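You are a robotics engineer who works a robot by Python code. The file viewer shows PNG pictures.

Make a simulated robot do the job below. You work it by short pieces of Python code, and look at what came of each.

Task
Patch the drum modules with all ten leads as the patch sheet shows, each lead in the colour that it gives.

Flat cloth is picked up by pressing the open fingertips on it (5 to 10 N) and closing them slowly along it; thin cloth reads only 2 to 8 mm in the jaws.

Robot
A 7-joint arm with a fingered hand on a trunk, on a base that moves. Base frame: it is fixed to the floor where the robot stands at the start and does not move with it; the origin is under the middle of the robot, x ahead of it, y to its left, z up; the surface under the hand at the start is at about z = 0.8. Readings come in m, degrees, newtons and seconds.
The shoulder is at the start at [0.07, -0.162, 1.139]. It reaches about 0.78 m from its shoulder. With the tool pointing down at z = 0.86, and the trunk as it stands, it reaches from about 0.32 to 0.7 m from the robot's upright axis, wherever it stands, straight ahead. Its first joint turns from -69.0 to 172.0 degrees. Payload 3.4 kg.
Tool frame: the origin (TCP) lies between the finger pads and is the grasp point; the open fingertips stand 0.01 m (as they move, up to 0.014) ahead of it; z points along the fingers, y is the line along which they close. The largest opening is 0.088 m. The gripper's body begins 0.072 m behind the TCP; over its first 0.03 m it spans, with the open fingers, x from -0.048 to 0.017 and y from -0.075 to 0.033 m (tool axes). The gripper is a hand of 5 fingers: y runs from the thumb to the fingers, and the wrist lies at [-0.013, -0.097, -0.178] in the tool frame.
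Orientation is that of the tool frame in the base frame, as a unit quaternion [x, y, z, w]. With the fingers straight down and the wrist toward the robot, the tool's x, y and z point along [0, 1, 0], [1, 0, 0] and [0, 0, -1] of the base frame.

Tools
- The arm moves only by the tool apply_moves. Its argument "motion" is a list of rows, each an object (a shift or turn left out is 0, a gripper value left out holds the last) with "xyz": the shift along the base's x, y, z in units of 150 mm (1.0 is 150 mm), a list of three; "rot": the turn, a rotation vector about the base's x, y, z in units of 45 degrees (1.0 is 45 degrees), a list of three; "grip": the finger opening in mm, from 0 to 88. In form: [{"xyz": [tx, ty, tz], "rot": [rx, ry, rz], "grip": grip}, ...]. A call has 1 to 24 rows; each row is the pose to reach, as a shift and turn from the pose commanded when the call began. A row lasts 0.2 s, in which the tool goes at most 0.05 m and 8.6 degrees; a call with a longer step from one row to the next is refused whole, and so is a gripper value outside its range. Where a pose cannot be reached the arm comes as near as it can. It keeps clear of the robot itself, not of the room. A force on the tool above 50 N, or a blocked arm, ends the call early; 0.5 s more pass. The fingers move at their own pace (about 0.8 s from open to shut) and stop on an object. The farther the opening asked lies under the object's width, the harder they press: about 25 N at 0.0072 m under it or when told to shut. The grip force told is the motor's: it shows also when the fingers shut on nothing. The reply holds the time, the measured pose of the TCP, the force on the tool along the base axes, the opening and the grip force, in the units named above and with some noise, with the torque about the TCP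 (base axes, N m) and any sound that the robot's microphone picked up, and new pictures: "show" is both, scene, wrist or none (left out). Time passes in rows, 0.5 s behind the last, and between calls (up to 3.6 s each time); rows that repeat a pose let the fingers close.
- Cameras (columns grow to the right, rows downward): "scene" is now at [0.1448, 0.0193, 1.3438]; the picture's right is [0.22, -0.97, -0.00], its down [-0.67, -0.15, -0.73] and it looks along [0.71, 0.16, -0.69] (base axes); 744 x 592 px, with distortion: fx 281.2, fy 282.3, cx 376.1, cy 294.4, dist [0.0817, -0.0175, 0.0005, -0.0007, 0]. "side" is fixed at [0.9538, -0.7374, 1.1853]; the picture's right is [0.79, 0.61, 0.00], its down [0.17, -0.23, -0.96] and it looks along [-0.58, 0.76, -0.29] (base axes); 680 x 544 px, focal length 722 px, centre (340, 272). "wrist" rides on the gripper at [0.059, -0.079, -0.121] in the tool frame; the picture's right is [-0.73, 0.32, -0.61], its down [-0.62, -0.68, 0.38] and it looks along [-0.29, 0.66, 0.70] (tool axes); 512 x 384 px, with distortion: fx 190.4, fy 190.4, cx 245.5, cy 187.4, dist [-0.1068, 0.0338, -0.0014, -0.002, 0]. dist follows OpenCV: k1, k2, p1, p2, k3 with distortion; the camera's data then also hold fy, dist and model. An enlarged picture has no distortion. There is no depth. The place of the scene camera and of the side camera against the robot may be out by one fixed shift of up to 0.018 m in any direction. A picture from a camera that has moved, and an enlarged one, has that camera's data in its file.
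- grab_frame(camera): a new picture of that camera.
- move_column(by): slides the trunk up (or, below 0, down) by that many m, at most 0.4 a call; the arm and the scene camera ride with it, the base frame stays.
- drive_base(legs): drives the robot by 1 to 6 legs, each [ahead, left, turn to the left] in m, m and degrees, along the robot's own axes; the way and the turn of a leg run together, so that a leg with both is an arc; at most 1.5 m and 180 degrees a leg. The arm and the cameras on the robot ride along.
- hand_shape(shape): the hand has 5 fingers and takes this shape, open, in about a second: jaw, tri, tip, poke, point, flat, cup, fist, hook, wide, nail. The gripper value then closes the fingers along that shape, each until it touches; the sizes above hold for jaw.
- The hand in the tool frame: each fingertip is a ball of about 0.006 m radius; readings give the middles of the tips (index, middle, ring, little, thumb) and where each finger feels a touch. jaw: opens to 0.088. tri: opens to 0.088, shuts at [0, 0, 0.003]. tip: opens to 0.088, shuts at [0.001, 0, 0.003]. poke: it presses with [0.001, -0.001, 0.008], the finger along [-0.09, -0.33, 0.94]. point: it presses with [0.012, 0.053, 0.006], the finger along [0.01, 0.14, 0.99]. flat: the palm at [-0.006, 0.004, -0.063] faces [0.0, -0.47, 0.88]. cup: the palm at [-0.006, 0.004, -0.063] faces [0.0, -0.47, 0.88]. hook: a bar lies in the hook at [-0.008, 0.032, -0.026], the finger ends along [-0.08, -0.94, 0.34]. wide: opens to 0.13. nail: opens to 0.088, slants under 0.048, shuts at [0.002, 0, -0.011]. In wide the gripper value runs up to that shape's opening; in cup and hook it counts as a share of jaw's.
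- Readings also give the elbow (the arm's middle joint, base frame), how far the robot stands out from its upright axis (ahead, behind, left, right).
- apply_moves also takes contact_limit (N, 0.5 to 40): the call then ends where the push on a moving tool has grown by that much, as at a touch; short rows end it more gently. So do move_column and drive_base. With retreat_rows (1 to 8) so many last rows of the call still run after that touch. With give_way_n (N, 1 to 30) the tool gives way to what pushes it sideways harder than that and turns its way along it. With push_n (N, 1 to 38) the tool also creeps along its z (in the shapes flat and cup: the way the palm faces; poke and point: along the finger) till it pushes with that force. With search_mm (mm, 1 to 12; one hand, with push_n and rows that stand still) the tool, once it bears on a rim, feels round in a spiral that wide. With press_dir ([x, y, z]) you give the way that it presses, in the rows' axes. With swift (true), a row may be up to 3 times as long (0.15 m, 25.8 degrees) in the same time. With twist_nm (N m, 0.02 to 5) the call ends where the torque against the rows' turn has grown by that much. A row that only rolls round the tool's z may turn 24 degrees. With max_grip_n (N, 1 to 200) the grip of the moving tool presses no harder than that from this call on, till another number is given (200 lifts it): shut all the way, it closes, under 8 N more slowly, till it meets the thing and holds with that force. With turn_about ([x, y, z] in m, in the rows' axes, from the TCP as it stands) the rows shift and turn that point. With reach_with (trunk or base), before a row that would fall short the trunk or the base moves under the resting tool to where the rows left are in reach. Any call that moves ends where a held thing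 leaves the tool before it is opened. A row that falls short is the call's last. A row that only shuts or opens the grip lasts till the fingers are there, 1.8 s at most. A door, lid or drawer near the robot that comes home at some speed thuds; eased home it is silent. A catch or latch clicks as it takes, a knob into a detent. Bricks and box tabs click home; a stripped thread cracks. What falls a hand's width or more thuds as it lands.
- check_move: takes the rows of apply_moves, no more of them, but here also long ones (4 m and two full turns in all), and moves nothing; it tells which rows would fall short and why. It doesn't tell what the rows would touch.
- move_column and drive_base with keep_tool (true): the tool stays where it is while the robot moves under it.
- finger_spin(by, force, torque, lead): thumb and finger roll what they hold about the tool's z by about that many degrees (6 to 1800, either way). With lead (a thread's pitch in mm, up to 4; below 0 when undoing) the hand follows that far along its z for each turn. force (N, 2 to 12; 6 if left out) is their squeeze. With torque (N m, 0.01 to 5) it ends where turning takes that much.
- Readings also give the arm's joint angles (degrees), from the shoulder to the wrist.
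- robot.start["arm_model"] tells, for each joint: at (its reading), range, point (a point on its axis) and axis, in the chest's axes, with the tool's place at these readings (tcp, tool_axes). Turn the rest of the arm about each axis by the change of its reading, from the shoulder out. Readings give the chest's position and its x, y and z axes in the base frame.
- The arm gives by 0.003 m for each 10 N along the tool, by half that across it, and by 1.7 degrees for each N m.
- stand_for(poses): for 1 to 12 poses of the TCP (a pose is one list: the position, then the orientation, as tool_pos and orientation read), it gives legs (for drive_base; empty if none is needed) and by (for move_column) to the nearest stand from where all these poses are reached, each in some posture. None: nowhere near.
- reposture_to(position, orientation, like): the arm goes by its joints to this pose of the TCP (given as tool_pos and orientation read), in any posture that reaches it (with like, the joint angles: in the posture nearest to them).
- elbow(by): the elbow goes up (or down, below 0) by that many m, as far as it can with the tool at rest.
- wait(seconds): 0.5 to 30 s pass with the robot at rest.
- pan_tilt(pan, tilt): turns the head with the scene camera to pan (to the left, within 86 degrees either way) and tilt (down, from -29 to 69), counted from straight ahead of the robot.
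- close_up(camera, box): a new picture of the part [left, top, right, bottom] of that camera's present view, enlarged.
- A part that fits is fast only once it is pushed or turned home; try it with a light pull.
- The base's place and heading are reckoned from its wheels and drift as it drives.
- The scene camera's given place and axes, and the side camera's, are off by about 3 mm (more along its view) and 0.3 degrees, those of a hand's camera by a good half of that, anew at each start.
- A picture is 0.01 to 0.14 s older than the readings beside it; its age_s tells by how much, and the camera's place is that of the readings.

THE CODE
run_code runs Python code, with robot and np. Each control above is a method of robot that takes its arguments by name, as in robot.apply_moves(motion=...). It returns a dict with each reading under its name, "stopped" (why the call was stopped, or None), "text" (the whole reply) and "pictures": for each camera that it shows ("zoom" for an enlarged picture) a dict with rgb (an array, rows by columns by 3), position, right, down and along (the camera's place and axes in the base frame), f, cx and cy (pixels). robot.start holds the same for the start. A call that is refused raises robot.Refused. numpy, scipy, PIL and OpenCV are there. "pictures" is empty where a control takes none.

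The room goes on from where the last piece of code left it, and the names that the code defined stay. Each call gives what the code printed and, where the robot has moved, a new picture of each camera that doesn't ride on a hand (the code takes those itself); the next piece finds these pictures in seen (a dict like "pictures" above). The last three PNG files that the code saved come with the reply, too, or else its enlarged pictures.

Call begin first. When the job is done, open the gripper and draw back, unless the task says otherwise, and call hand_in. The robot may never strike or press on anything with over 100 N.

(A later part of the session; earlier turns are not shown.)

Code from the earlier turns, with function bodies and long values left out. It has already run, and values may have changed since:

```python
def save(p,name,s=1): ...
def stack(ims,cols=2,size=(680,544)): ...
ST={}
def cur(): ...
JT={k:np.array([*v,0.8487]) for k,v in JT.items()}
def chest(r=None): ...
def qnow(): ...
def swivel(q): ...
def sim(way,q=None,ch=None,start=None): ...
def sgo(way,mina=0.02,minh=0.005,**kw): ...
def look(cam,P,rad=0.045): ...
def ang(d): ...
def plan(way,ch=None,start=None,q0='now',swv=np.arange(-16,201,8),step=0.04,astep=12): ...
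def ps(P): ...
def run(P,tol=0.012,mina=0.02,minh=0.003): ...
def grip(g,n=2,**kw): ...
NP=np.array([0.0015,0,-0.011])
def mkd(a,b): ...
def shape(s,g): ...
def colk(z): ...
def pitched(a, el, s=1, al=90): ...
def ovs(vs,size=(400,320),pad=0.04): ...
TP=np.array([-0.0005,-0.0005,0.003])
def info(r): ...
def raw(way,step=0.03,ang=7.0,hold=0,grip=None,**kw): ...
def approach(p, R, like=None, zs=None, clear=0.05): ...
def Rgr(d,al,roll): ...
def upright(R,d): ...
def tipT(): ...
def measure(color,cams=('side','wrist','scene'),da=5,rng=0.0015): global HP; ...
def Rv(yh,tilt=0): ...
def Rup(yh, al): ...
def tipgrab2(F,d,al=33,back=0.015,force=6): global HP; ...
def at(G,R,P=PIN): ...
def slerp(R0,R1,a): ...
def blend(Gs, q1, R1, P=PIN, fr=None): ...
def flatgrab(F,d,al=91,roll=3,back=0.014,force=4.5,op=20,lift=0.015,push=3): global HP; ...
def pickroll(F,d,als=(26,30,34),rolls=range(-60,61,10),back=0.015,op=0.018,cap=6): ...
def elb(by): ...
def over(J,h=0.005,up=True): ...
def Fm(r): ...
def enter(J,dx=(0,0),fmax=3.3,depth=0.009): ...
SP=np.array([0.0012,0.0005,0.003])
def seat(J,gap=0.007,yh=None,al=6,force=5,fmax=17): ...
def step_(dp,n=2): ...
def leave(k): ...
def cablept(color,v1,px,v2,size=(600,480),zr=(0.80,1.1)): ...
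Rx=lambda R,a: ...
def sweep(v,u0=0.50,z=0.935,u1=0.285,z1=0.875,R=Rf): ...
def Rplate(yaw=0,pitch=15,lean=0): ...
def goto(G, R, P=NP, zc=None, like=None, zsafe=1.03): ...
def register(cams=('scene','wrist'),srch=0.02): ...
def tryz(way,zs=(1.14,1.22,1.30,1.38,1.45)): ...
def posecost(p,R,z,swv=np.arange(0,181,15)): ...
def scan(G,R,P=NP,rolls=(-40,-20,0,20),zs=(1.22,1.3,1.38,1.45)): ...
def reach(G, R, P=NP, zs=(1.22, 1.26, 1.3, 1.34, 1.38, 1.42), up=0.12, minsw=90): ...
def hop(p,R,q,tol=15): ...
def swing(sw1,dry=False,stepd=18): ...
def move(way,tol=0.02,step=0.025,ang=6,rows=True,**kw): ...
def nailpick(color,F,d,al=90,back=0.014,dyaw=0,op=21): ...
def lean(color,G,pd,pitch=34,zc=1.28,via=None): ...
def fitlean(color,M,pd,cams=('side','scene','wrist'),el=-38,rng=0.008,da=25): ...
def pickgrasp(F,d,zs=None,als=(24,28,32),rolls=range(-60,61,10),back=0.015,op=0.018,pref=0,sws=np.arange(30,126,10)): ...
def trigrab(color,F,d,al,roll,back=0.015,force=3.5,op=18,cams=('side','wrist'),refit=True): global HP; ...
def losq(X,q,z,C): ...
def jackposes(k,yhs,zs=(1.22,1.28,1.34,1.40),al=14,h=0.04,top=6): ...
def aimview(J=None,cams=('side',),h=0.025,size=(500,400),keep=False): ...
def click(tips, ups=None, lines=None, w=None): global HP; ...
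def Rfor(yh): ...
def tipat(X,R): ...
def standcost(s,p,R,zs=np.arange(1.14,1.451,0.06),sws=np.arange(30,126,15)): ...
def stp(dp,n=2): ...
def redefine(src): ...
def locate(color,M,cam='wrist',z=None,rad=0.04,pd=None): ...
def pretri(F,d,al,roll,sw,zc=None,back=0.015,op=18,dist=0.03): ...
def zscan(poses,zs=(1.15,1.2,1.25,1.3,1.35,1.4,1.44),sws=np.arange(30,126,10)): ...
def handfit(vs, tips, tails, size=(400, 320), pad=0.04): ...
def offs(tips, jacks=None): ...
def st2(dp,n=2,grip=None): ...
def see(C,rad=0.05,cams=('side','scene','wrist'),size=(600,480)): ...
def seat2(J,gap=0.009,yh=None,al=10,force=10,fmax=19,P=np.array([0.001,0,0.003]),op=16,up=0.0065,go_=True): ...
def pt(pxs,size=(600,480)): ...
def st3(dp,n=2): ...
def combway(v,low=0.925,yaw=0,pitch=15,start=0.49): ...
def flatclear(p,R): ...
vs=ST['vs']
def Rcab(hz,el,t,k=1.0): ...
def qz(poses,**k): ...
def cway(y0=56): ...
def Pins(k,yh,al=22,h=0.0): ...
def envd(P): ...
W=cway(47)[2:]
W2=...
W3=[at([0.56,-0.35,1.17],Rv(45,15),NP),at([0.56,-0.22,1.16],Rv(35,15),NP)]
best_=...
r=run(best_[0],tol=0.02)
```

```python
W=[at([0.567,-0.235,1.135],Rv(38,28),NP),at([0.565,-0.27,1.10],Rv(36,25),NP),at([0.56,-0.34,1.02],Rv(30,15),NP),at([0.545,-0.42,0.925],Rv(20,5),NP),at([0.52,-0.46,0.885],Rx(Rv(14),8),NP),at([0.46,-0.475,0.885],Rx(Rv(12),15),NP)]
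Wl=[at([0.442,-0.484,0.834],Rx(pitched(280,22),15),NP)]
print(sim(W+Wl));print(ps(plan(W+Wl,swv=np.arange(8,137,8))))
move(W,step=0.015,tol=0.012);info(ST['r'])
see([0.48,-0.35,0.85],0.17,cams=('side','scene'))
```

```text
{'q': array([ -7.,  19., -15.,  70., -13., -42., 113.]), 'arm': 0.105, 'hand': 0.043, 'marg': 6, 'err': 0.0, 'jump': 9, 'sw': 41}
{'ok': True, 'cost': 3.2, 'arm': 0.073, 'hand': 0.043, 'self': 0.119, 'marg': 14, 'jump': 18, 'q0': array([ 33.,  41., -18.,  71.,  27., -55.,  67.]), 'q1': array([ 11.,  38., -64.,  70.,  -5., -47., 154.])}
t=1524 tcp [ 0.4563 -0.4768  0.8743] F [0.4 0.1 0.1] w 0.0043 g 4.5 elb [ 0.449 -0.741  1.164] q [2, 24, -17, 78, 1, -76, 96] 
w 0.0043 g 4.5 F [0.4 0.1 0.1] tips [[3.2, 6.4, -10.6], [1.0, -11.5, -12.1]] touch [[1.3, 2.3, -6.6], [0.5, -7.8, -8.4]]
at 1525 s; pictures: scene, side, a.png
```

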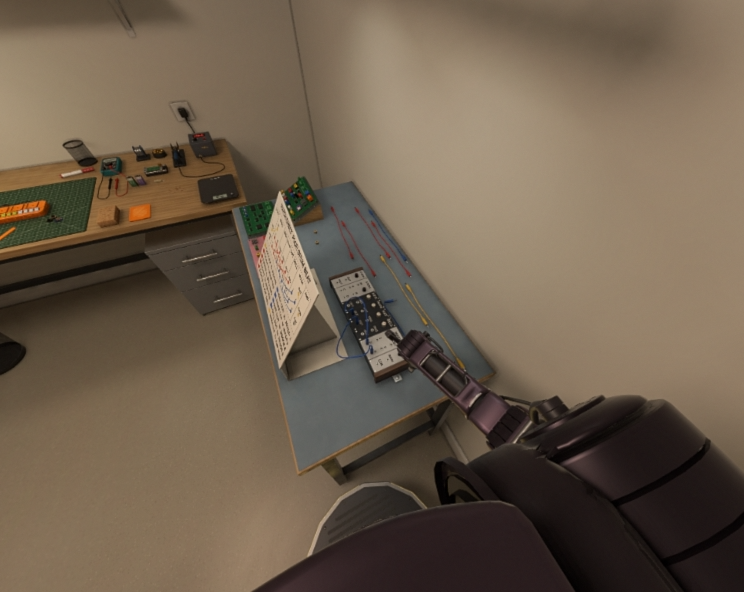

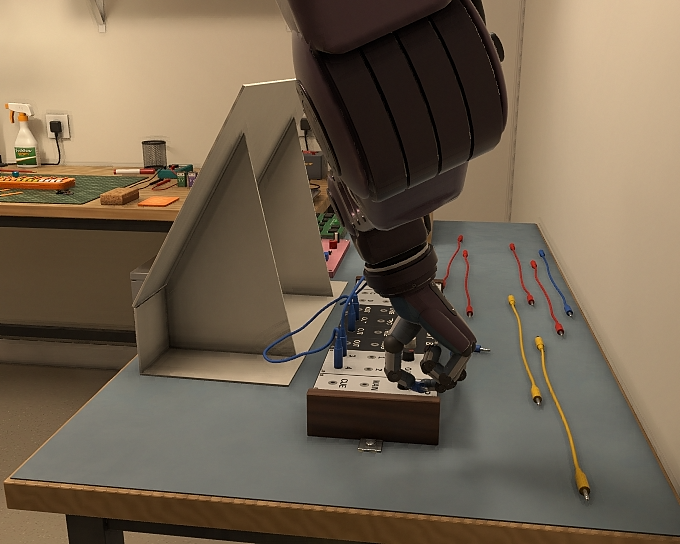

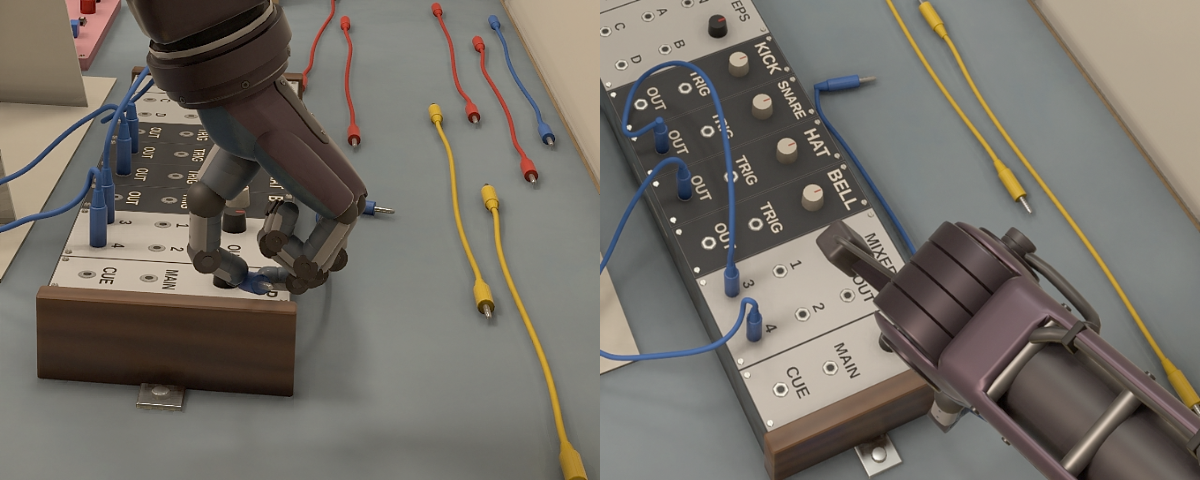

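```python
def cornerlean(color,G=[0.442,-0.484,0.834]):
    move([at(G,Rx(pitched(280,22),15),NP)],step=0.01,ang=4);grip(20,4)
    p,R=ST['cmd'];raw([(p+[0.002,-0.012,0.02],R),(p+[0.004,-0.015,0.06],R)],step=0.008,hold=2)
    p,R=ST['cmd'];move([at([0.47,-0.49,0.93],Rv(40,10),NP)])
    F,d,ims=fitlean(color,np.array(G)+[-0.002,0.004,-0.01],265,cams=('side','scene','wrist'))
    save(stack(ims,3,(400,320)),'a.png');return F,d
F,d=cornerlean('b')
```

```text
t=1527 tcp [ 0.439  -0.4819  0.8237] F [ 0.2 -0.6  0.2] w 0.0036 g 4.6 elb [ 0.423 -0.786  1.153] q [-7, 18, -14, 70, -13, -42, 112] 
t=1532 tcp [ 0.4704 -0.4909  0.9191] F [0.3 0.1 0.2] w 0.0205 g 0.2 elb [ 0.503 -0.813  1.196] q [-13, 36, -21, 98, -11, -58, 94] 
tip [ 0.4362 -0.5049  0.8031] ang -90.5 el -46.1 n 120 score 0.036 offs [ 0.  -0.6 -0.3  0.   0.3  0.6]
tip [ 0.4362 -0.5049  0.8031] ang -90.5 el -46.1 n 120 score 0.036 offs [ 0.  -0.6 -0.3  0.   0.3  0.6]
at 1532 s; pictures: scene, side, a.png
```

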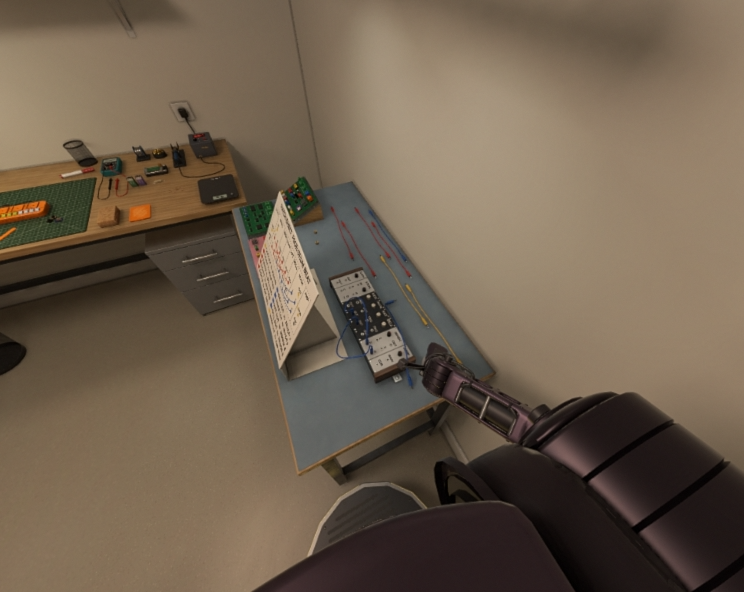

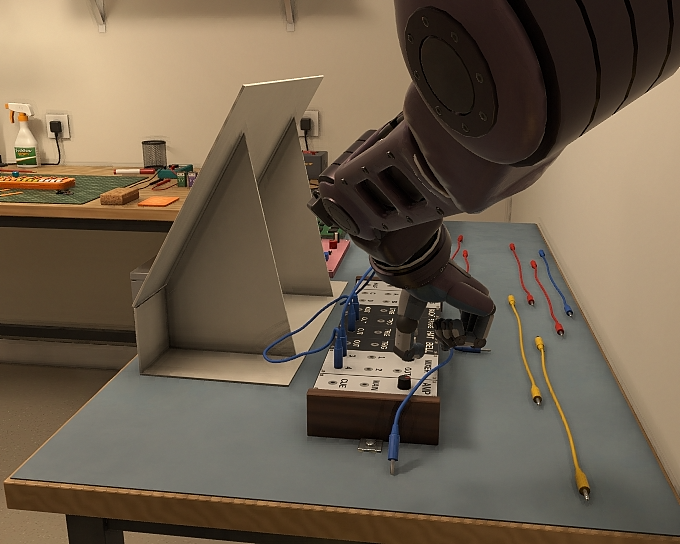

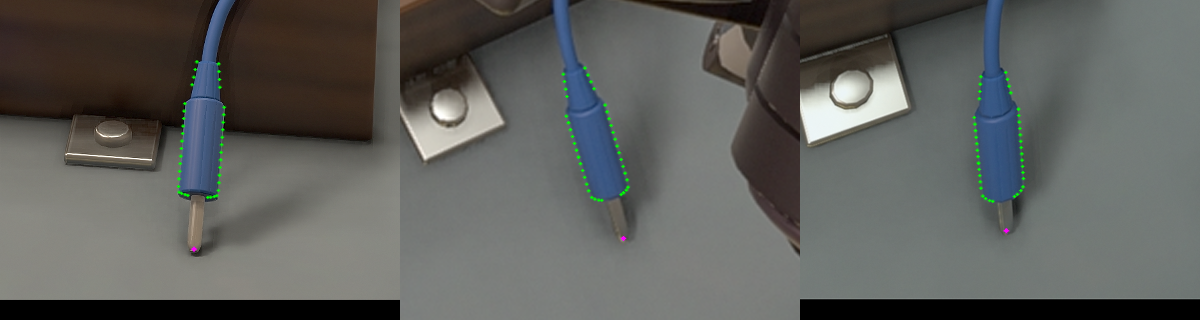

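```python
o=pickgrasp(F,d,als=(28,32,35),pref=-10,zs=[1.38,1.45])
al,roll=o[:2];Rk=Rgr(d,al,roll);p=F-0.015*d-Rk@TP
z=zscan([(p-Rk[:,2]*0.03+[0,0,0.06],Rk),(p,Rk)],zs=(1.35,1.40,1.45))
```

```text
3.4 28 -20 1.45 110 [  42.   28. -105.   52.   52.  -60.  123.] 21 (8.2, 'cheek', [7, 26, -40])
3.5 28 -10 1.45 120 [  46.   22. -118.   46.   62.  -62.  132.] 19 (11.8, 'mat', [7, 15, 3])
3.7 32 -20 1.45 100 [ 36.  32. -92.  57.  41. -62. 124.] 19 (10.7, 'mat', [7, 15, 3])
0.17 1.45 120 [61, 39, -120, 79, 58, -66, 133] marg 15 arm 0.139
0.46 1.4 120 [69, 44, -123, 91, 60, -70, 136] marg 10 arm 0.118
0.89 1.35 120 [79, 47, -127, 101, 63, -74, 137] marg 6 arm 0.103
at 1532 s; pictures: none, as the robot has not moved
```

```python
pretri(F,d,28,-20,115)
ims=trigrab('b',F,d,28,-20,cams=('side','wrist'))
aimview(None,cams=('side','wrist'),h=0.035)
```

```text
t=1533 tcp [ 0.4707 -0.4895  0.9377] F [0.1 0.4 0.7] w 0.0205 g 0.1 elb [ 0.513 -0.814  1.198] q [-14, 37, -20, 102, -10, -61, 93] 
Traceback (most recent call last):
  File "code265", line 1, in <module>
    pretri(F,d,28,-20,115)
    ~~~~~~^^^^^^^^^^^^^^^^
  File "code204", line 6, in pretri
    hi=p-Rk[:,2]*dist+[0,0,0.07];move([(hi,Rk)])
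                                 ~~~~^^^^^^^^^^^
  File "code169", line 7, in move
    if not P['ok'] or P['jump']>50 or P['marg']<5: raise RuntimeError('no plan %s | sim %s'%(ps(P),s))
                                                   ^^^^^^^^^^^^^^^^^^^^^^^^^^^^^^^^^^^^^^^^^^^^^^^^^^^
RuntimeError: no plan {'ok': True, 'cost': 6.7, 'arm': 0.101, 'hand': 0.111, 'self': 0.141, 'marg': 1, 'jump': 31, 'q0': array([  4.,  45., -42.,  99.,   4., -75., 106.]), 'q1': array([ 44.,  44., -89.,  82.,  44., -80., 123.])} | sim {'q': array([ 12., -13.,  30.,  82., -43., -81.,  46.]), 'arm': 0.132, 'hand': 0.111, 'marg': 0, 'err': 0.0, 'jump': 21, 'sw': -24}
at 1536 s; pictures: scene, side
```

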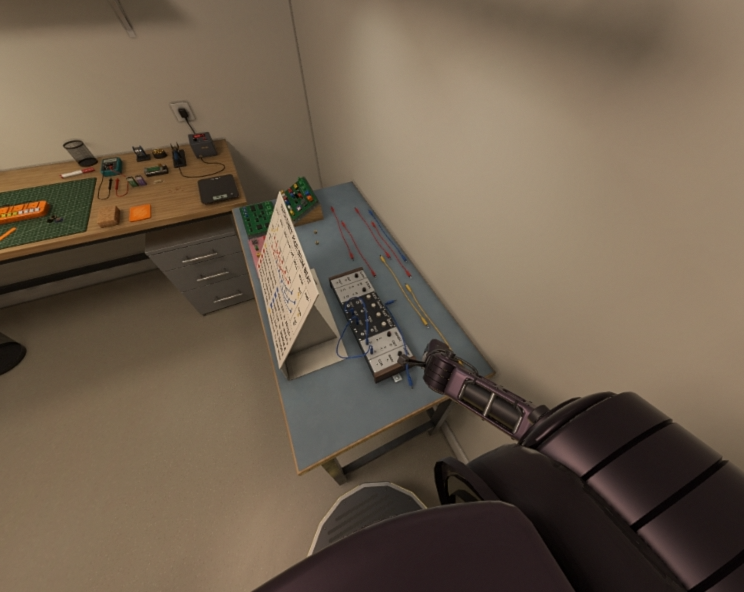

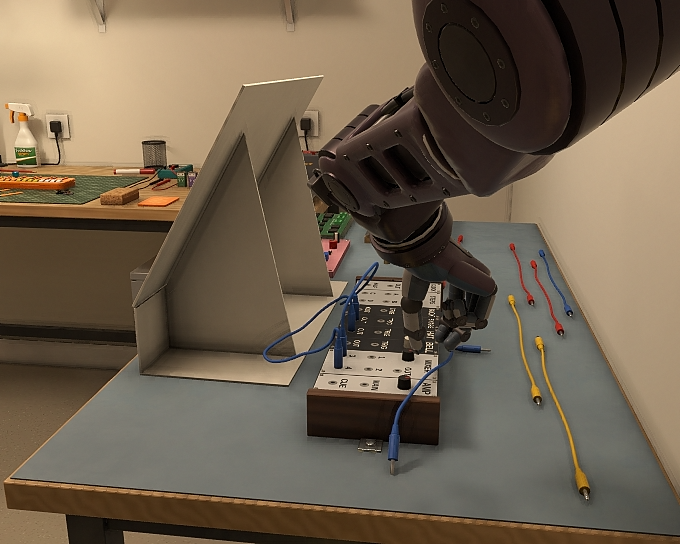

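```python
def pretri(F,d,al,roll,zs=None,back=0.015,op=18,dist=0.03,up=0.06):
    Rk=Rgr(d,al,roll);p=F-back*d-Rk@TP;p0,R0=ST['cmd'];hi=p-Rk[:,2]*dist+[0,0,up]
    o=qz([(hi,Rk),(p,Rk)],zs=zs or (chest()[0][2],));print(o);zc,sw,q=o[1:4]
    if p0[2]<p[2]+0.105: move([(np.r_[p0[:2],p[2]+0.11],R0)])
    shape('tri',op)
    if abs(zc-chest()[0][2])>0.02: colk(zc)
    approach(hi,Rk,like=q)
    if abs(swivel(qnow())-sw)>12: swing(sw)
    print(sim([(p-Rk[:,2]*dist,Rk),(p,Rk)]))
    sgo([(p-Rk[:,2]*dist,Rk)],step=0.012,hold=1,minh=-0.001,contact_limit=3)
pretri(F,d,28,-20)
vs=[look(c,F-0.015*d,0.05) for c in ('side','wrist','scene')];ST['fit']=[(F,d)]*3;save(stack(ovs(vs),3,(400,320)),'a.png')
```

```text
(0.16, np.float64(1.4508466606043546), 120, [61, 39, -120, 79, 58, -66, 133], 'marg', 15, 'arm', 0.14)
by planner
Traceback (most recent call last):
  File "code266", line 11, in <module>
    pretri(F,d,28,-20)
    ~~~~~~^^^^^^^^^^^^
  File "code266", line 7, in pretri
    approach(hi,Rk,like=q)
    ~~~~~~~~^^^^^^^^^^^^^^
  File "code78", line 18, in approach
    print('by planner');return move([(p,R)])
                               ~~~~^^^^^^^^^
  File "code169", line 7, in move
    if not P['ok'] or P['jump']>50 or P['marg']<5: raise RuntimeError('no plan %s | sim %s'%(ps(P),s))
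                                                   ^^^^^^^^^^^^^^^^^^^^^^^^^^^^^^^^^^^^^^^^^^^^^^^^^^^
RuntimeError: no plan {'ok': True, 'cost': 6.4, 'arm': 0.104, 'hand': 0.101, 'self': 0.14, 'marg': 2, 'jump': 31, 'q0': array([  4.,  45., -42.,  98.,   4., -75., 106.]), 'q1': array([ 43.,  42., -89.,  79.,  44., -79., 122.])} | sim {'q': array([ 11., -10.,  26.,  79., -41., -81.,  50.]), 'arm': 0.134, 'hand': 0.101, 'marg': 0, 'err': 0.0, 'jump': 28, 'sw': -21}
at 1537 s; pictures: scene, side
```

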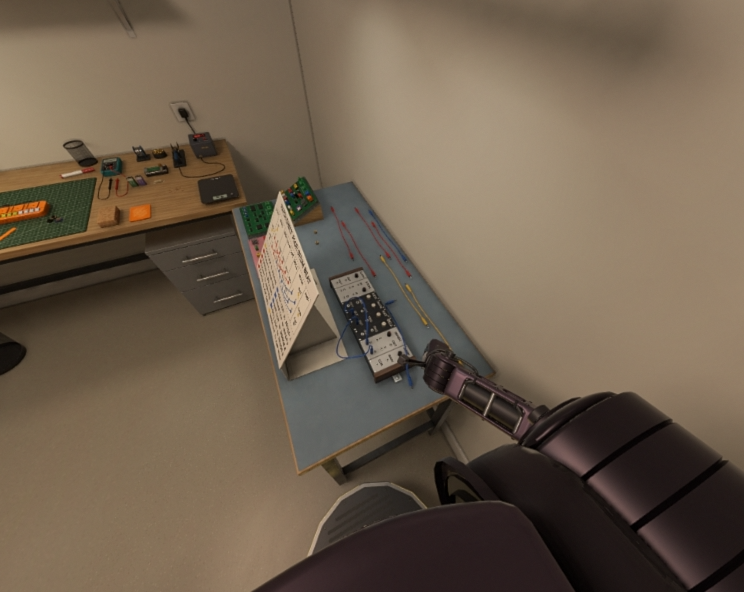

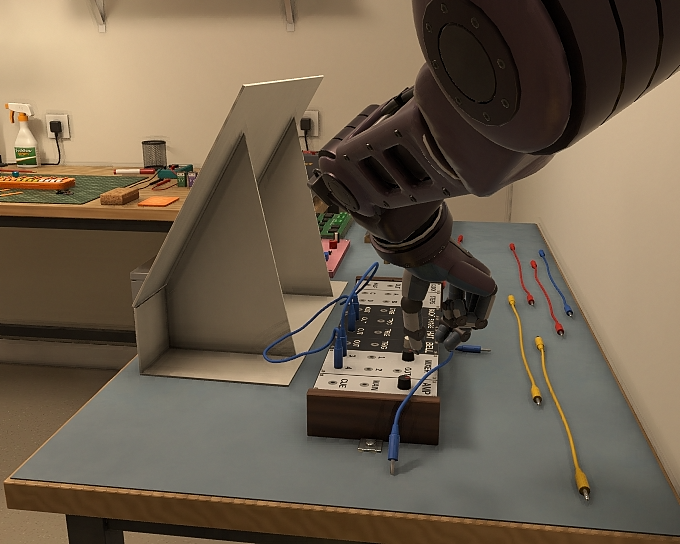

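```python
def pretri(F,d,al,roll,zs=None,back=0.015,op=18,dist=0.03,up=0.06):
    Rk=Rgr(d,al,roll);p=F-back*d-Rk@TP;p0,R0=ST['cmd'];hi=p-Rk[:,2]*dist+[0,0,up]
    o=qz([(hi,Rk),(p,Rk)],zs=zs or (chest()[0][2],));print(o);zc,sw,q=o[1:4]
    if p0[2]<p[2]+0.105: move([(np.r_[p0[:2],p[2]+0.11],R0)])
    shape('tri',op)
    if abs(zc-chest()[0][2])>0.02: colk(zc)
    if abs(swivel(qnow())-sw)>12: swing(sw)
    move([(hi,Rk)])
    if abs(swivel(qnow())-sw)>12: swing(sw)
    print(sim([(p-Rk[:,2]*dist,Rk),(p,Rk)]))
    sgo([(p-Rk[:,2]*dist,Rk)],step=0.012,hold=1,minh=-0.001,contact_limit=3)
    vs=[look(c,F-0.015*d,0.05) for c in ('side','wrist','scene')];ST['fit']=[(F,d)]*3;ST['vs']=vs;save(stack(ovs(vs),3,(400,320)),'a.png')
pretri(F,d,28,-20)
```

```text
(0.16, np.float64(1.4508466606043546), 120, [61, 39, -120, 79, 58, -66, 133], 'marg', 15, 'arm', 0.14)
t=1542 tcp [ 0.4707 -0.4905  0.9369] F [-0.2  0.6  1.3] w 0.0164 g 0.1 elb [ 0.582 -0.676  1.296] q [36, 59, -98, 102, -1, -66, 143] 
planner
t=1545 tcp [ 0.4421 -0.4759  0.9136] F [-0.3  0.2  1.3] w 0.0164 g 0.2 elb [ 0.515 -0.592  1.294] q [52, 42, -105, 80, 51, -73, 129] 
t=1545 tcp [ 0.4423 -0.4741  0.9145] F [ 0.  0. -1.] w 0.0164 g 0.0 elb [ 0.511 -0.574  1.306] q [58, 40, -114, 80, 55, -69, 132] 
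{'q': array([  46.,   28., -114.,   54.,   57.,  -57.,  126.]), 'arm': 0.12, 'hand': 0.019, 'marg': 16, 'err': 0.0, 'jump': 10, 'sw': 118}
t=1548 tcp [ 0.4411 -0.4744  0.8547] F [0.3 0.4 0.3] w 0.0164 g 0.0 elb [ 0.471 -0.579  1.26 ] q [50, 32, -114, 62, 57, -61, 128]
at 1548 s; pictures: scene, side, a.png
```

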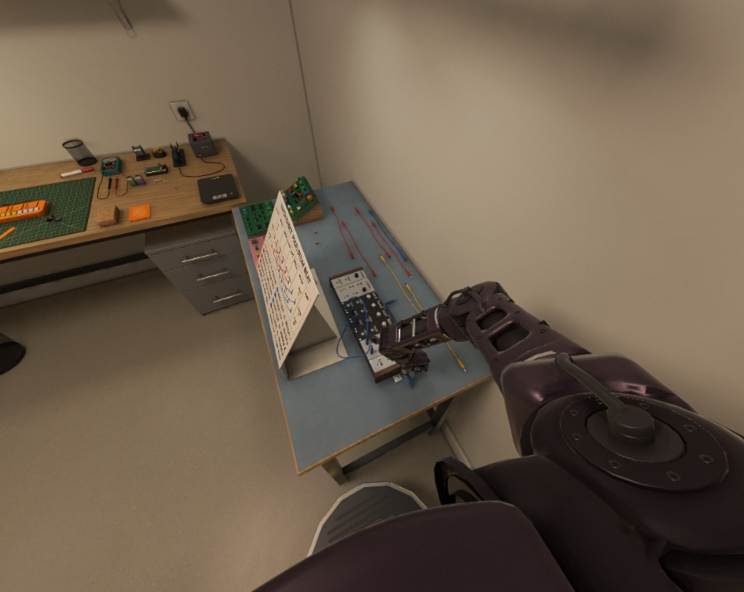

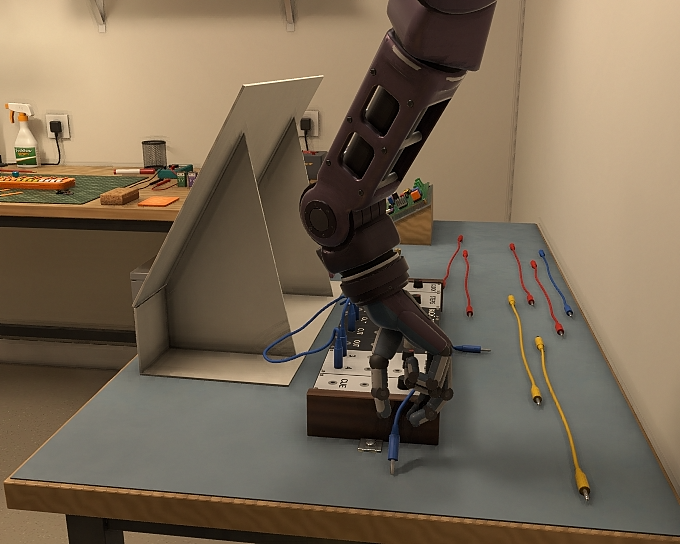

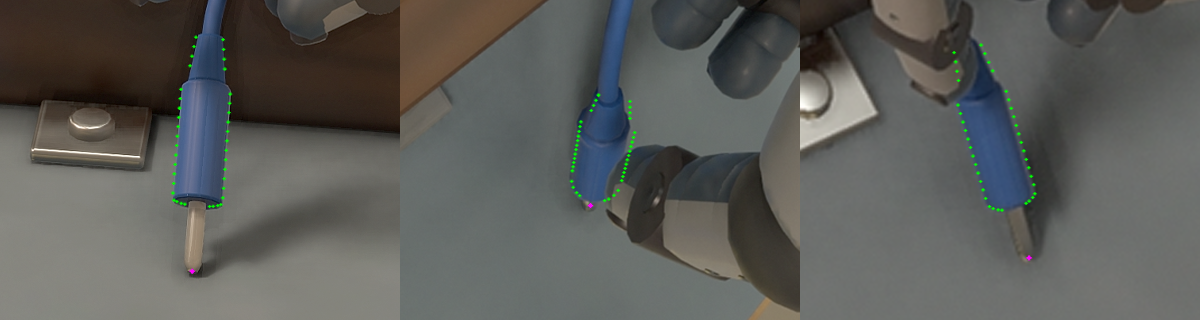

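```python
trigrab('b',F,d,28,-20,refit=False)
HP=(TP+[0.001,0.001,0]+0.016*mkd(23,-9),mkd(23,-9))
J=JT['M2'];yh=55
way=[tipat([0.445,-0.47,0.875],slerp(cur()[1],Rfor(yh),0.4)),tipat([0.425,-0.41,0.89],Rfor(yh)),tipat(J+[0.002,-0.002,0.03],Rfor(yh))]
print(sim(way));r=move(way,step=0.015,ang=5);info(r)
aimview(J,cams=('side','scene','wrist'))
```

```text
(8.2, 'cheek', [7, 26, -40])
w 0.0003 g 3.0 F [0.5 0.7 0.2] tips [[8.1, 4.5, 3.5], [-6.7, 6.3, 4.1], [0.9, -9.9, 2.9]] touch [[5.6, 2.5, 1.1], [-4.9, 3.1, 5.1], [1.0, -5.0, 3.1]]  
w 0.0002 g 2.5 F [-0.2  0.6 -0.7] tips [[8.1, 4.5, 3.5], [-6.7, 6.3, 4.1], [0.9, -9.9, 2.9]] touch [[4.7, 2.9, 0.8], [-4.7, 3.2, 3.9], [-1.0, -5.6, 2.6]]  
{'q': array([  49.,   40., -117.,   77.,  -19.,  -51.,  163.]), 'arm': 0.102, 'hand': 0.059, 'marg': 7, 'err': 0.0, 'jump': 10, 'sw': 122}
t=1558 tcp [ 0.4023 -0.3739  0.9109] F [-0.1 -0.3 -0.1] w 0.0002 g 3.9 elb [ 0.519 -0.627  1.258] q [40, 43, -102, 78, -22, -49, 154] 
w 0.0002 g 3.9 F [-0.1 -0.3 -0.1] tips [[7.6, 1.5, 3.1], [-8.3, 5.9, 5.0], [1.0, -9.0, 2.8]] touch [[5.6, 2.2, -1.9], [-4.8, 3.0, 6.7], [1.6, -4.9, 2.8]]  
side [249 265] side [251 135] 
scene [248 233] scene [209 358] scene [251 166] 
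wrist [171 350] wrist [206 284] wrist [307  91]
at 1559 s; pictures: scene, side, a.png
```

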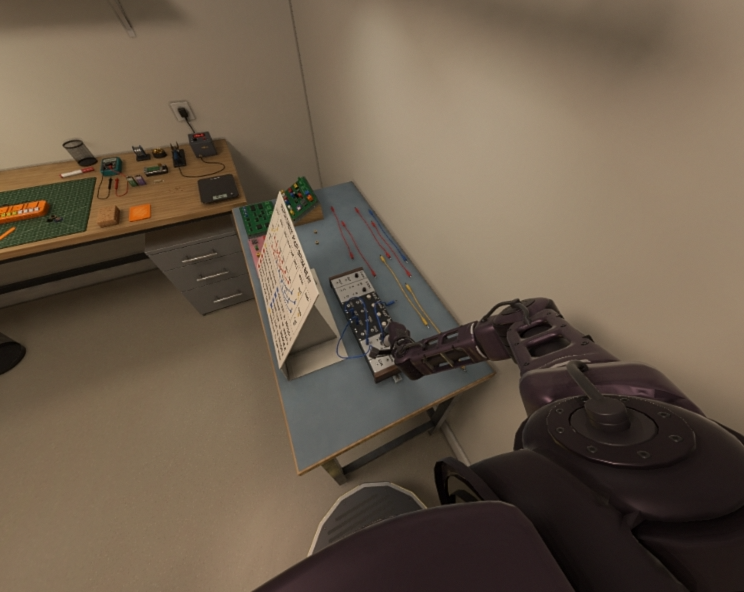

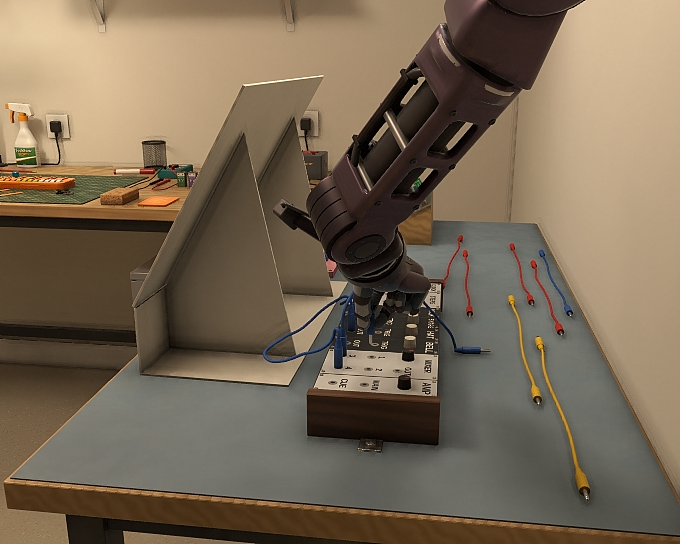

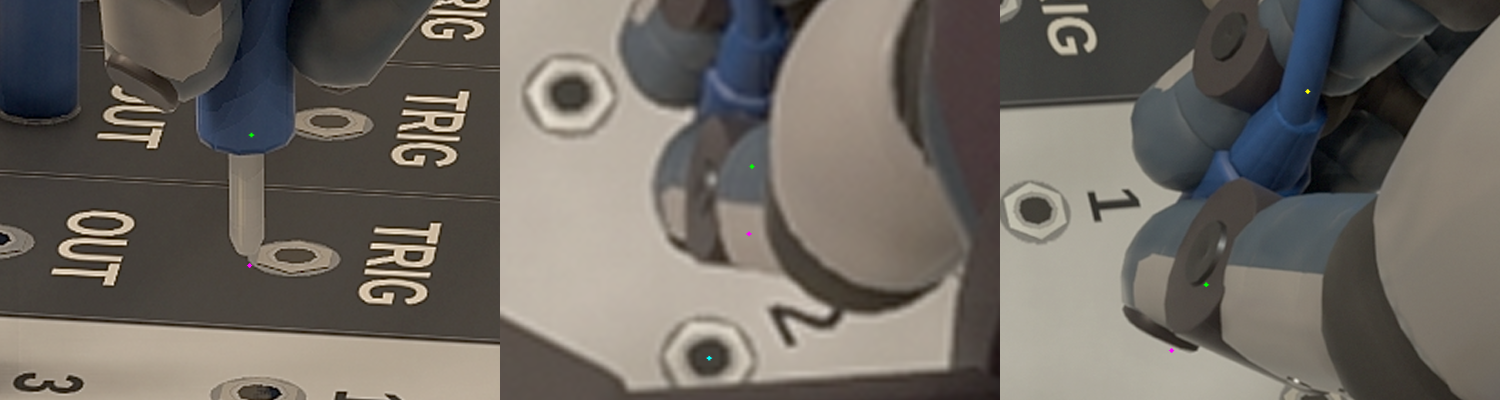

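```python
click([(247,258),None,None],[(243,60),None,None],lines={1:[(254,22),(235,90)],2:[(303,115),(262,185)]})
over(J,0.004)
aimview(J,cams=('side','scene','wrist'))
```

```text
tip [ 0.4008 -0.3679  0.8774] tilt [1.2 8.4] | tool tip [-8.8 -1.2 32.9] alpha 19.1 beta -1.3 cost 4.0
clear [(15.2, 'case', [-8, 11, 3]), (18.6, 'M4', [0, -12, 3])]
w 0.0002 g 3.2 F [ 0.2  0.2 -0.2] tips [[7.6, 1.5, 3.1], [-8.3, 5.9, 5.0], [1.0, -9.0, 2.8]] touch [[6.5, 2.4, -3.7], [-5.1, 3.5, 6.4], [0.9, -5.3, 3.2]]  
side [252 226] side [247 266] side [253  96] 
scene [250 210] scene [249 236] scene [252 144] 
wrist [169 312] wrist [158 332] wrist [204 264] wrist [310 116]
at 1565 s; pictures: scene, side, a.png
```

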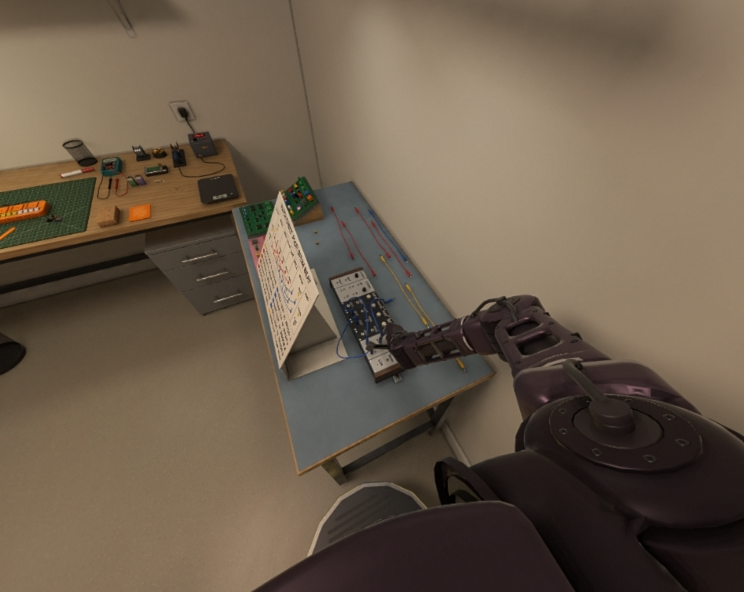

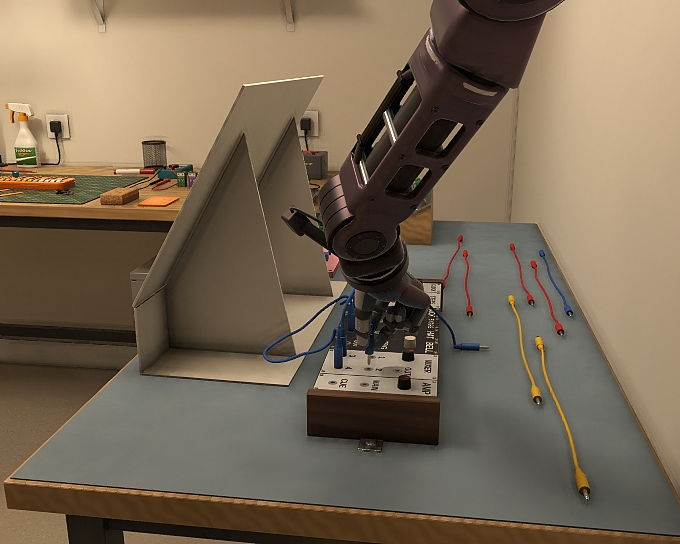

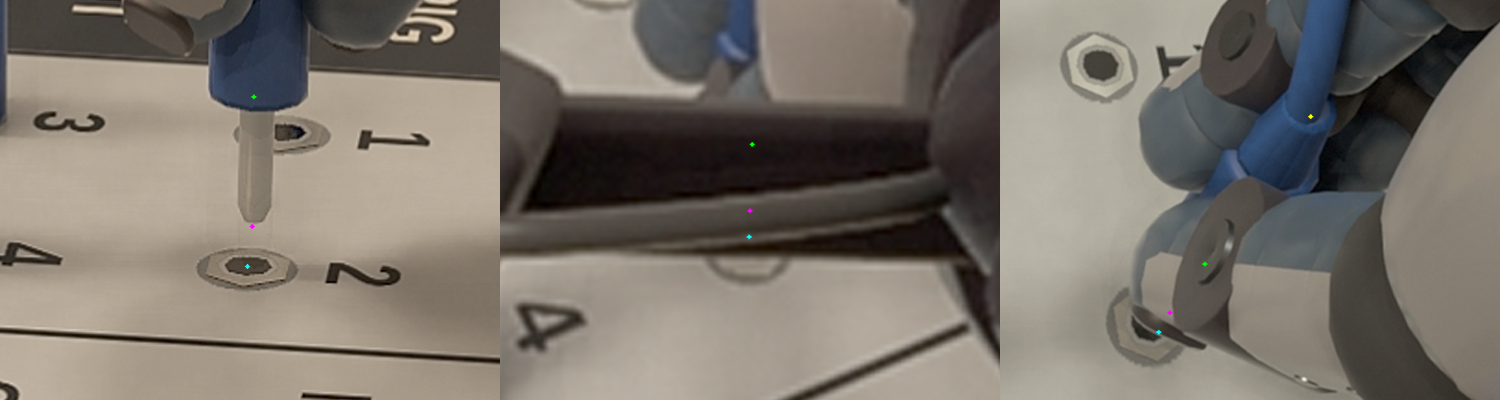

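```python
dz=enter(J,(-0.0007,0),depth=0.004)
aimview(J,cams=('side','wrist'))
```

```text
depth 2.4 F [-0.1  0.1 -0. ] | depth 3.0 F [-0.  -0.2  0.1] | depth 5.1 F [0.3 0.5 1.2] | 
w 0.0002 g 3.4 F [0.4 0.1 2.1] tips [[7.6, 1.5, 3.1], [-8.3, 5.9, 5.0], [1.0, -9.0, 2.8]] touch [[5.8, 2.8, -2.4], [-5.1, 4.0, 8.3], [1.5, -5.3, 3.2]]  
side [242 268] side [257 223] side [243 139] 
wrist [172 312] wrist [197 295] wrist [206 263] wrist [308 116]
at 1573 s; pictures: scene, side, a.png
```

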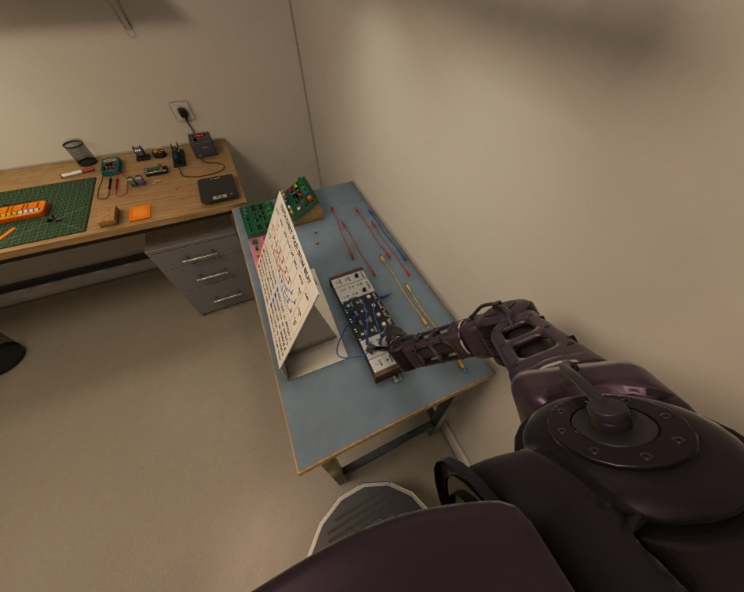

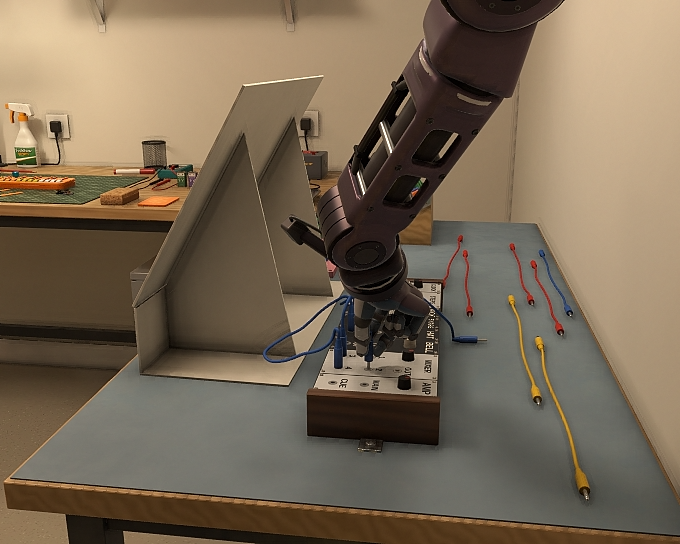

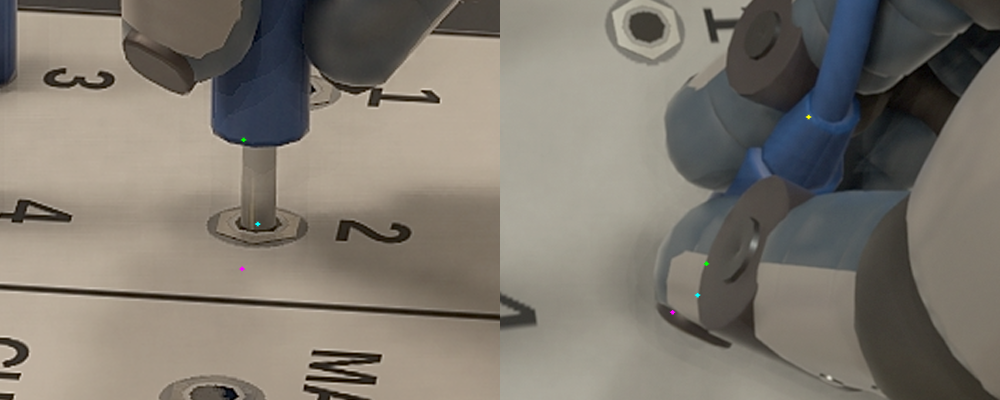

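```python
def seat(J,gap=0.009,yh=None,al=4,force=5.5,fmax=17,off=(0,0)):
    p,R=ST['cmd'];yh=ang(R[:,1]) if yh is None else yh;R=Rup(yh,al)
    G=J+[off[0],off[1],gap+0.024+0.0075]
    r=raw([(G-R@SP,R)],step=0.003,ang=2.5,hold=2,grip=14)
    r=grip(0,8,max_grip_n=force);info(r);p,R=ST['cmd'];snap=False
    for i in range(15):
        p=p-[0,0,0.0018];r=raw([(p,R)],step=0.0009,hold=2);f=Fm(r);pm,Rm=cur();h=(pm+Rm@SP-J)[2];t=r.get('touch') or [None]*5
        print('h %.1f F'%(h*1e3),f.round(1),r.get('heard') or '',end=' | ')
        if r.get('heard'): snap=True
        if snap and f[2]>5 or f[2]>fmax or h<0.022: break
        if np.hypot(f[0],f[1])>3.3 or (i>1 and t[4] is None): print('SLIP?');break
    print();info(r);return snap
def letgo(dz=0.010):
    for w in (5,9,14): r=grip(w,3)
    p,R=ST['cmd'];r=raw([(p+[0,0,dz],R)],step=0.003,hold=1);info(r)
stp([0.8,0,-1.3]);stp([0,0,-1.3]);letgo()
aimview(J,cams=('side','wrist'),h=0.035)
```

```text
tip [ 1.2 -1.3 -5.5] F [-0.3 -0.1  2.2] 
tip [ 0.5 -1.1 -5.9] F [ 0.3 -0.3  2.6] 
w 0.0140 g 0.1 F [ 0.7 -0.9 -0.2] tips [[6.9, 12.9, 2.7], [-7.4, 12.6, 3.7], [0.4, -13.4, 1.2]] touch [None, None, None]  
side [251 225] side [248 241] side [252 132] 
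wrist [194 282] wrist [187 286] wrist [218 246] wrist [292 139]
at 1583 s; pictures: scene, side, a.png
```

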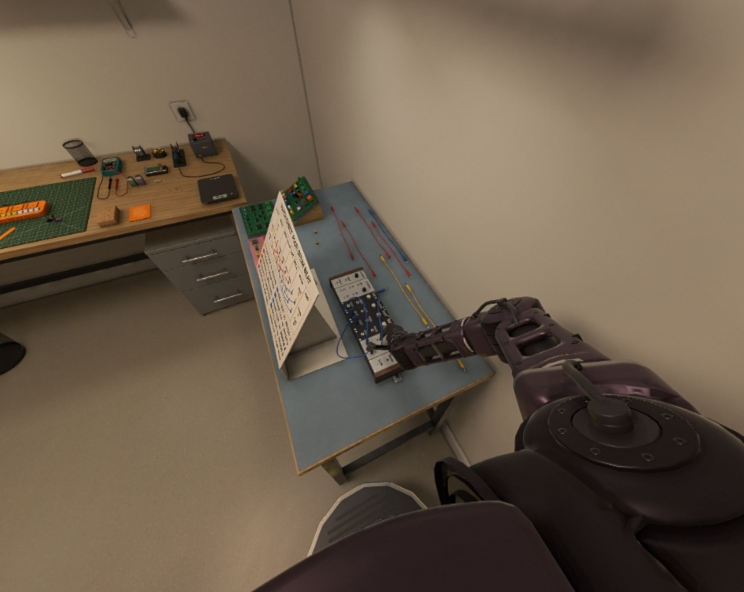

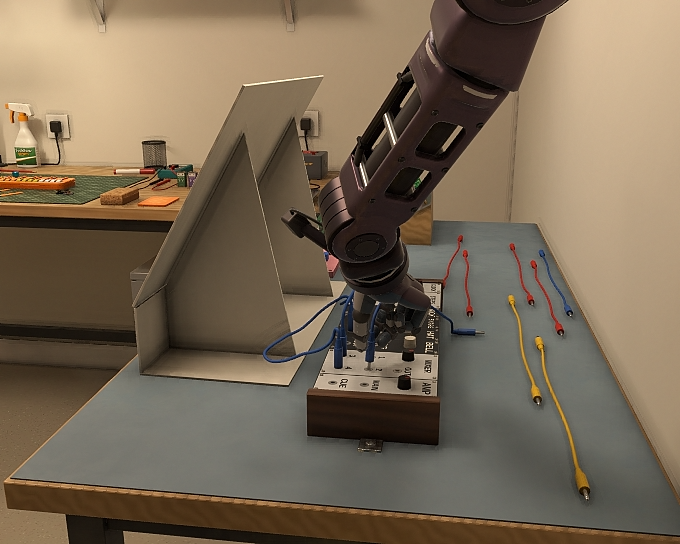

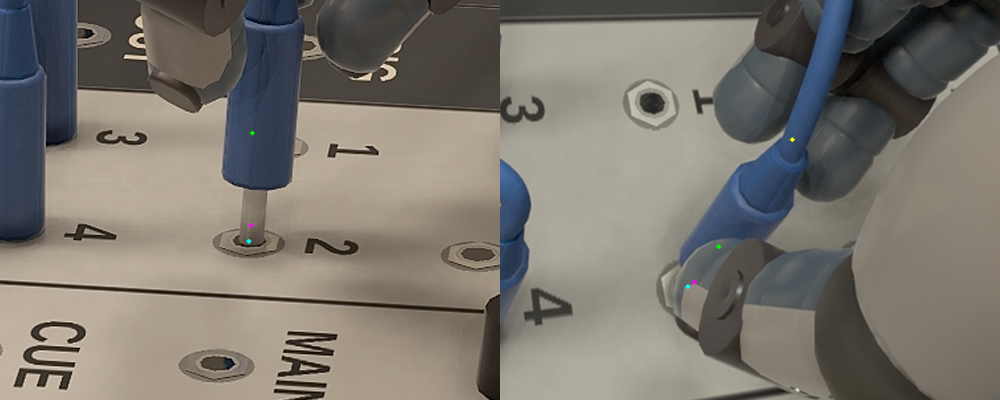

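```python
s=seat(J,0.0095,yh=55);print(s)
aimview(J,cams=('side','wrist'),h=0.035)
```

```text
w 0.0003 g 5.1 F [-0.   0.4  1.2] tips [[8.3, 4.7, 3.6], [-7.9, 0.2, 3.3], [-1.2, -7.0, 2.9]] touch [[4.5, 1.8, 5.1], None, [-1.5, -3.1, 3.0]]  
h 40.6 F [0.  0.2 3.3]  | h 37.5 F [-0.1  0.5  2.2]  | h 37.7 F [0.5 0.  3.6]  | h 36.9 F [0.  0.4 6.7]  | h 35.1 F [ 0.6 -0.4  8. ]  | h 32.9 F [0.7 0.2 7.3]  | h 33.3 F [ 1.1 -0.5  9.3]  | h 32.1 F [ 1.6 -0.7 12.3]  | h 27.6 F [ 0.5 -0.3  7.4] snap | 
w 0.0003 g 5.4 F [-0.1 -0.4  7.4] tips [[7.5, 4.7, 4.2], [-7.9, 0.2, 3.3], [-2.7, -7.0, 2.5]] touch [[6.0, 2.1, 4.7], None, [-1.1, -3.6, 4.3]]  
True
side [272 251] side [227 214] side [256 154] 
wrist [193 280] wrist [158 247] wrist [218 246] wrist [293 140]
at 1597 s; pictures: scene, side, a.png
```

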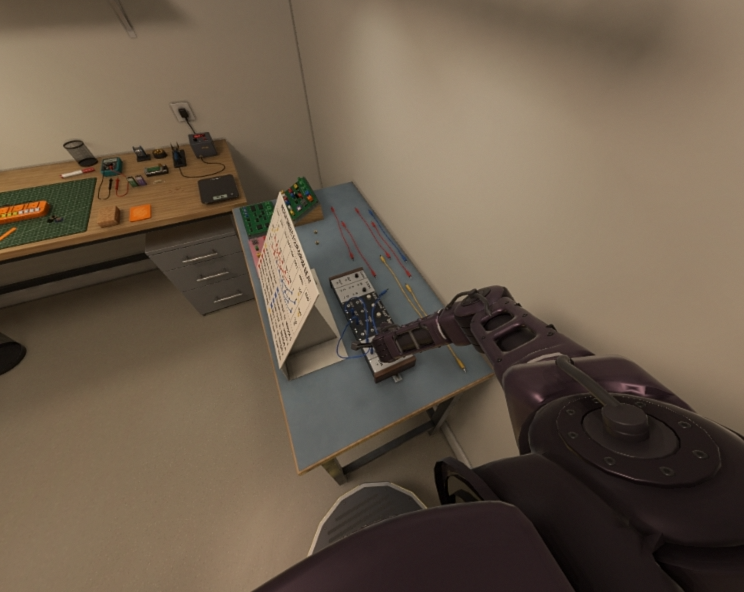

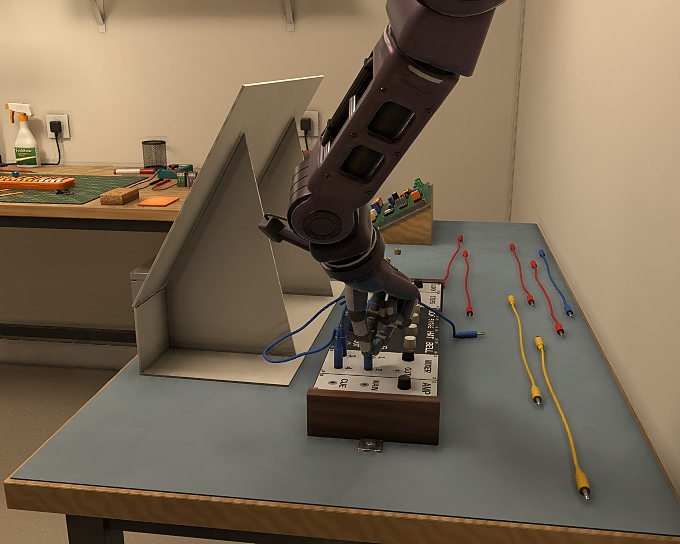

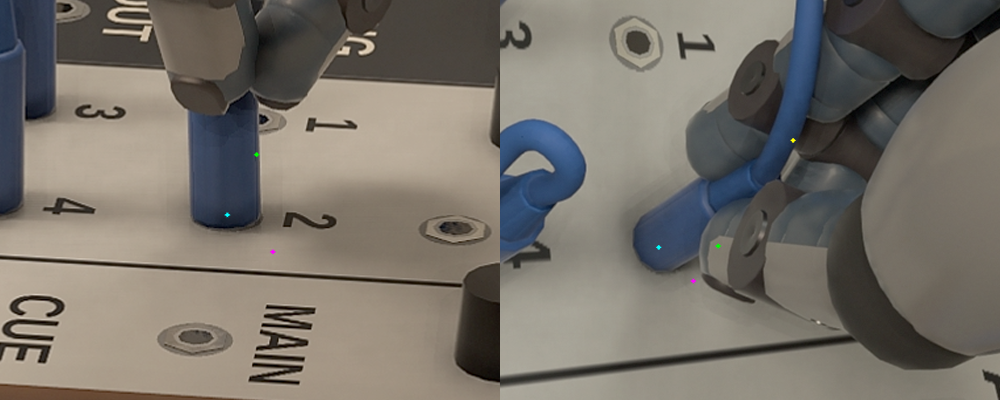

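```python
leave('M2')
p,R=ST['cmd'];r=raw([(p+[0.005,-0.012,0.04],R),(p+[0.03,-0.02,0.08],R)],step=0.008,hold=1,contact_limit=3,grip=24);info(r)
F,d,e,v=locate('b',np.array([0.51,-0.135,0.807]),'scene',pd=0)
see([0.44,-0.25,0.86],0.15,cams=('side','scene'))
```

```text
w 0.0146 g 0.1 F [0.2 0.3 0.1] tips [[7.3, 12.4, 3.1], [-8.4, 13.0, 3.5], [-0.1, -14.9, 3.4]] touch [None, None, None]  
w 0.0146 g 0.0 F [-0.1  0.4 -0.9] tips [[7.3, 12.4, 3.1], [-8.4, 13.0, 3.5], [-0.1, -14.9, 3.4]] touch [None, None, None]  
w 0.0232 g 0.1 F [0.3 0.1 0.6] tips [[7.2, 18.1, 4.1], [-6.9, 18.5, 3.5], [0.1, -18.7, 3.0]] touch [None, None, None]  
plug mid [ 0.5104 -0.1331  0.807 ] ang 24.1 err 0.36
at 1607 s; pictures: scene, side, a.png
```

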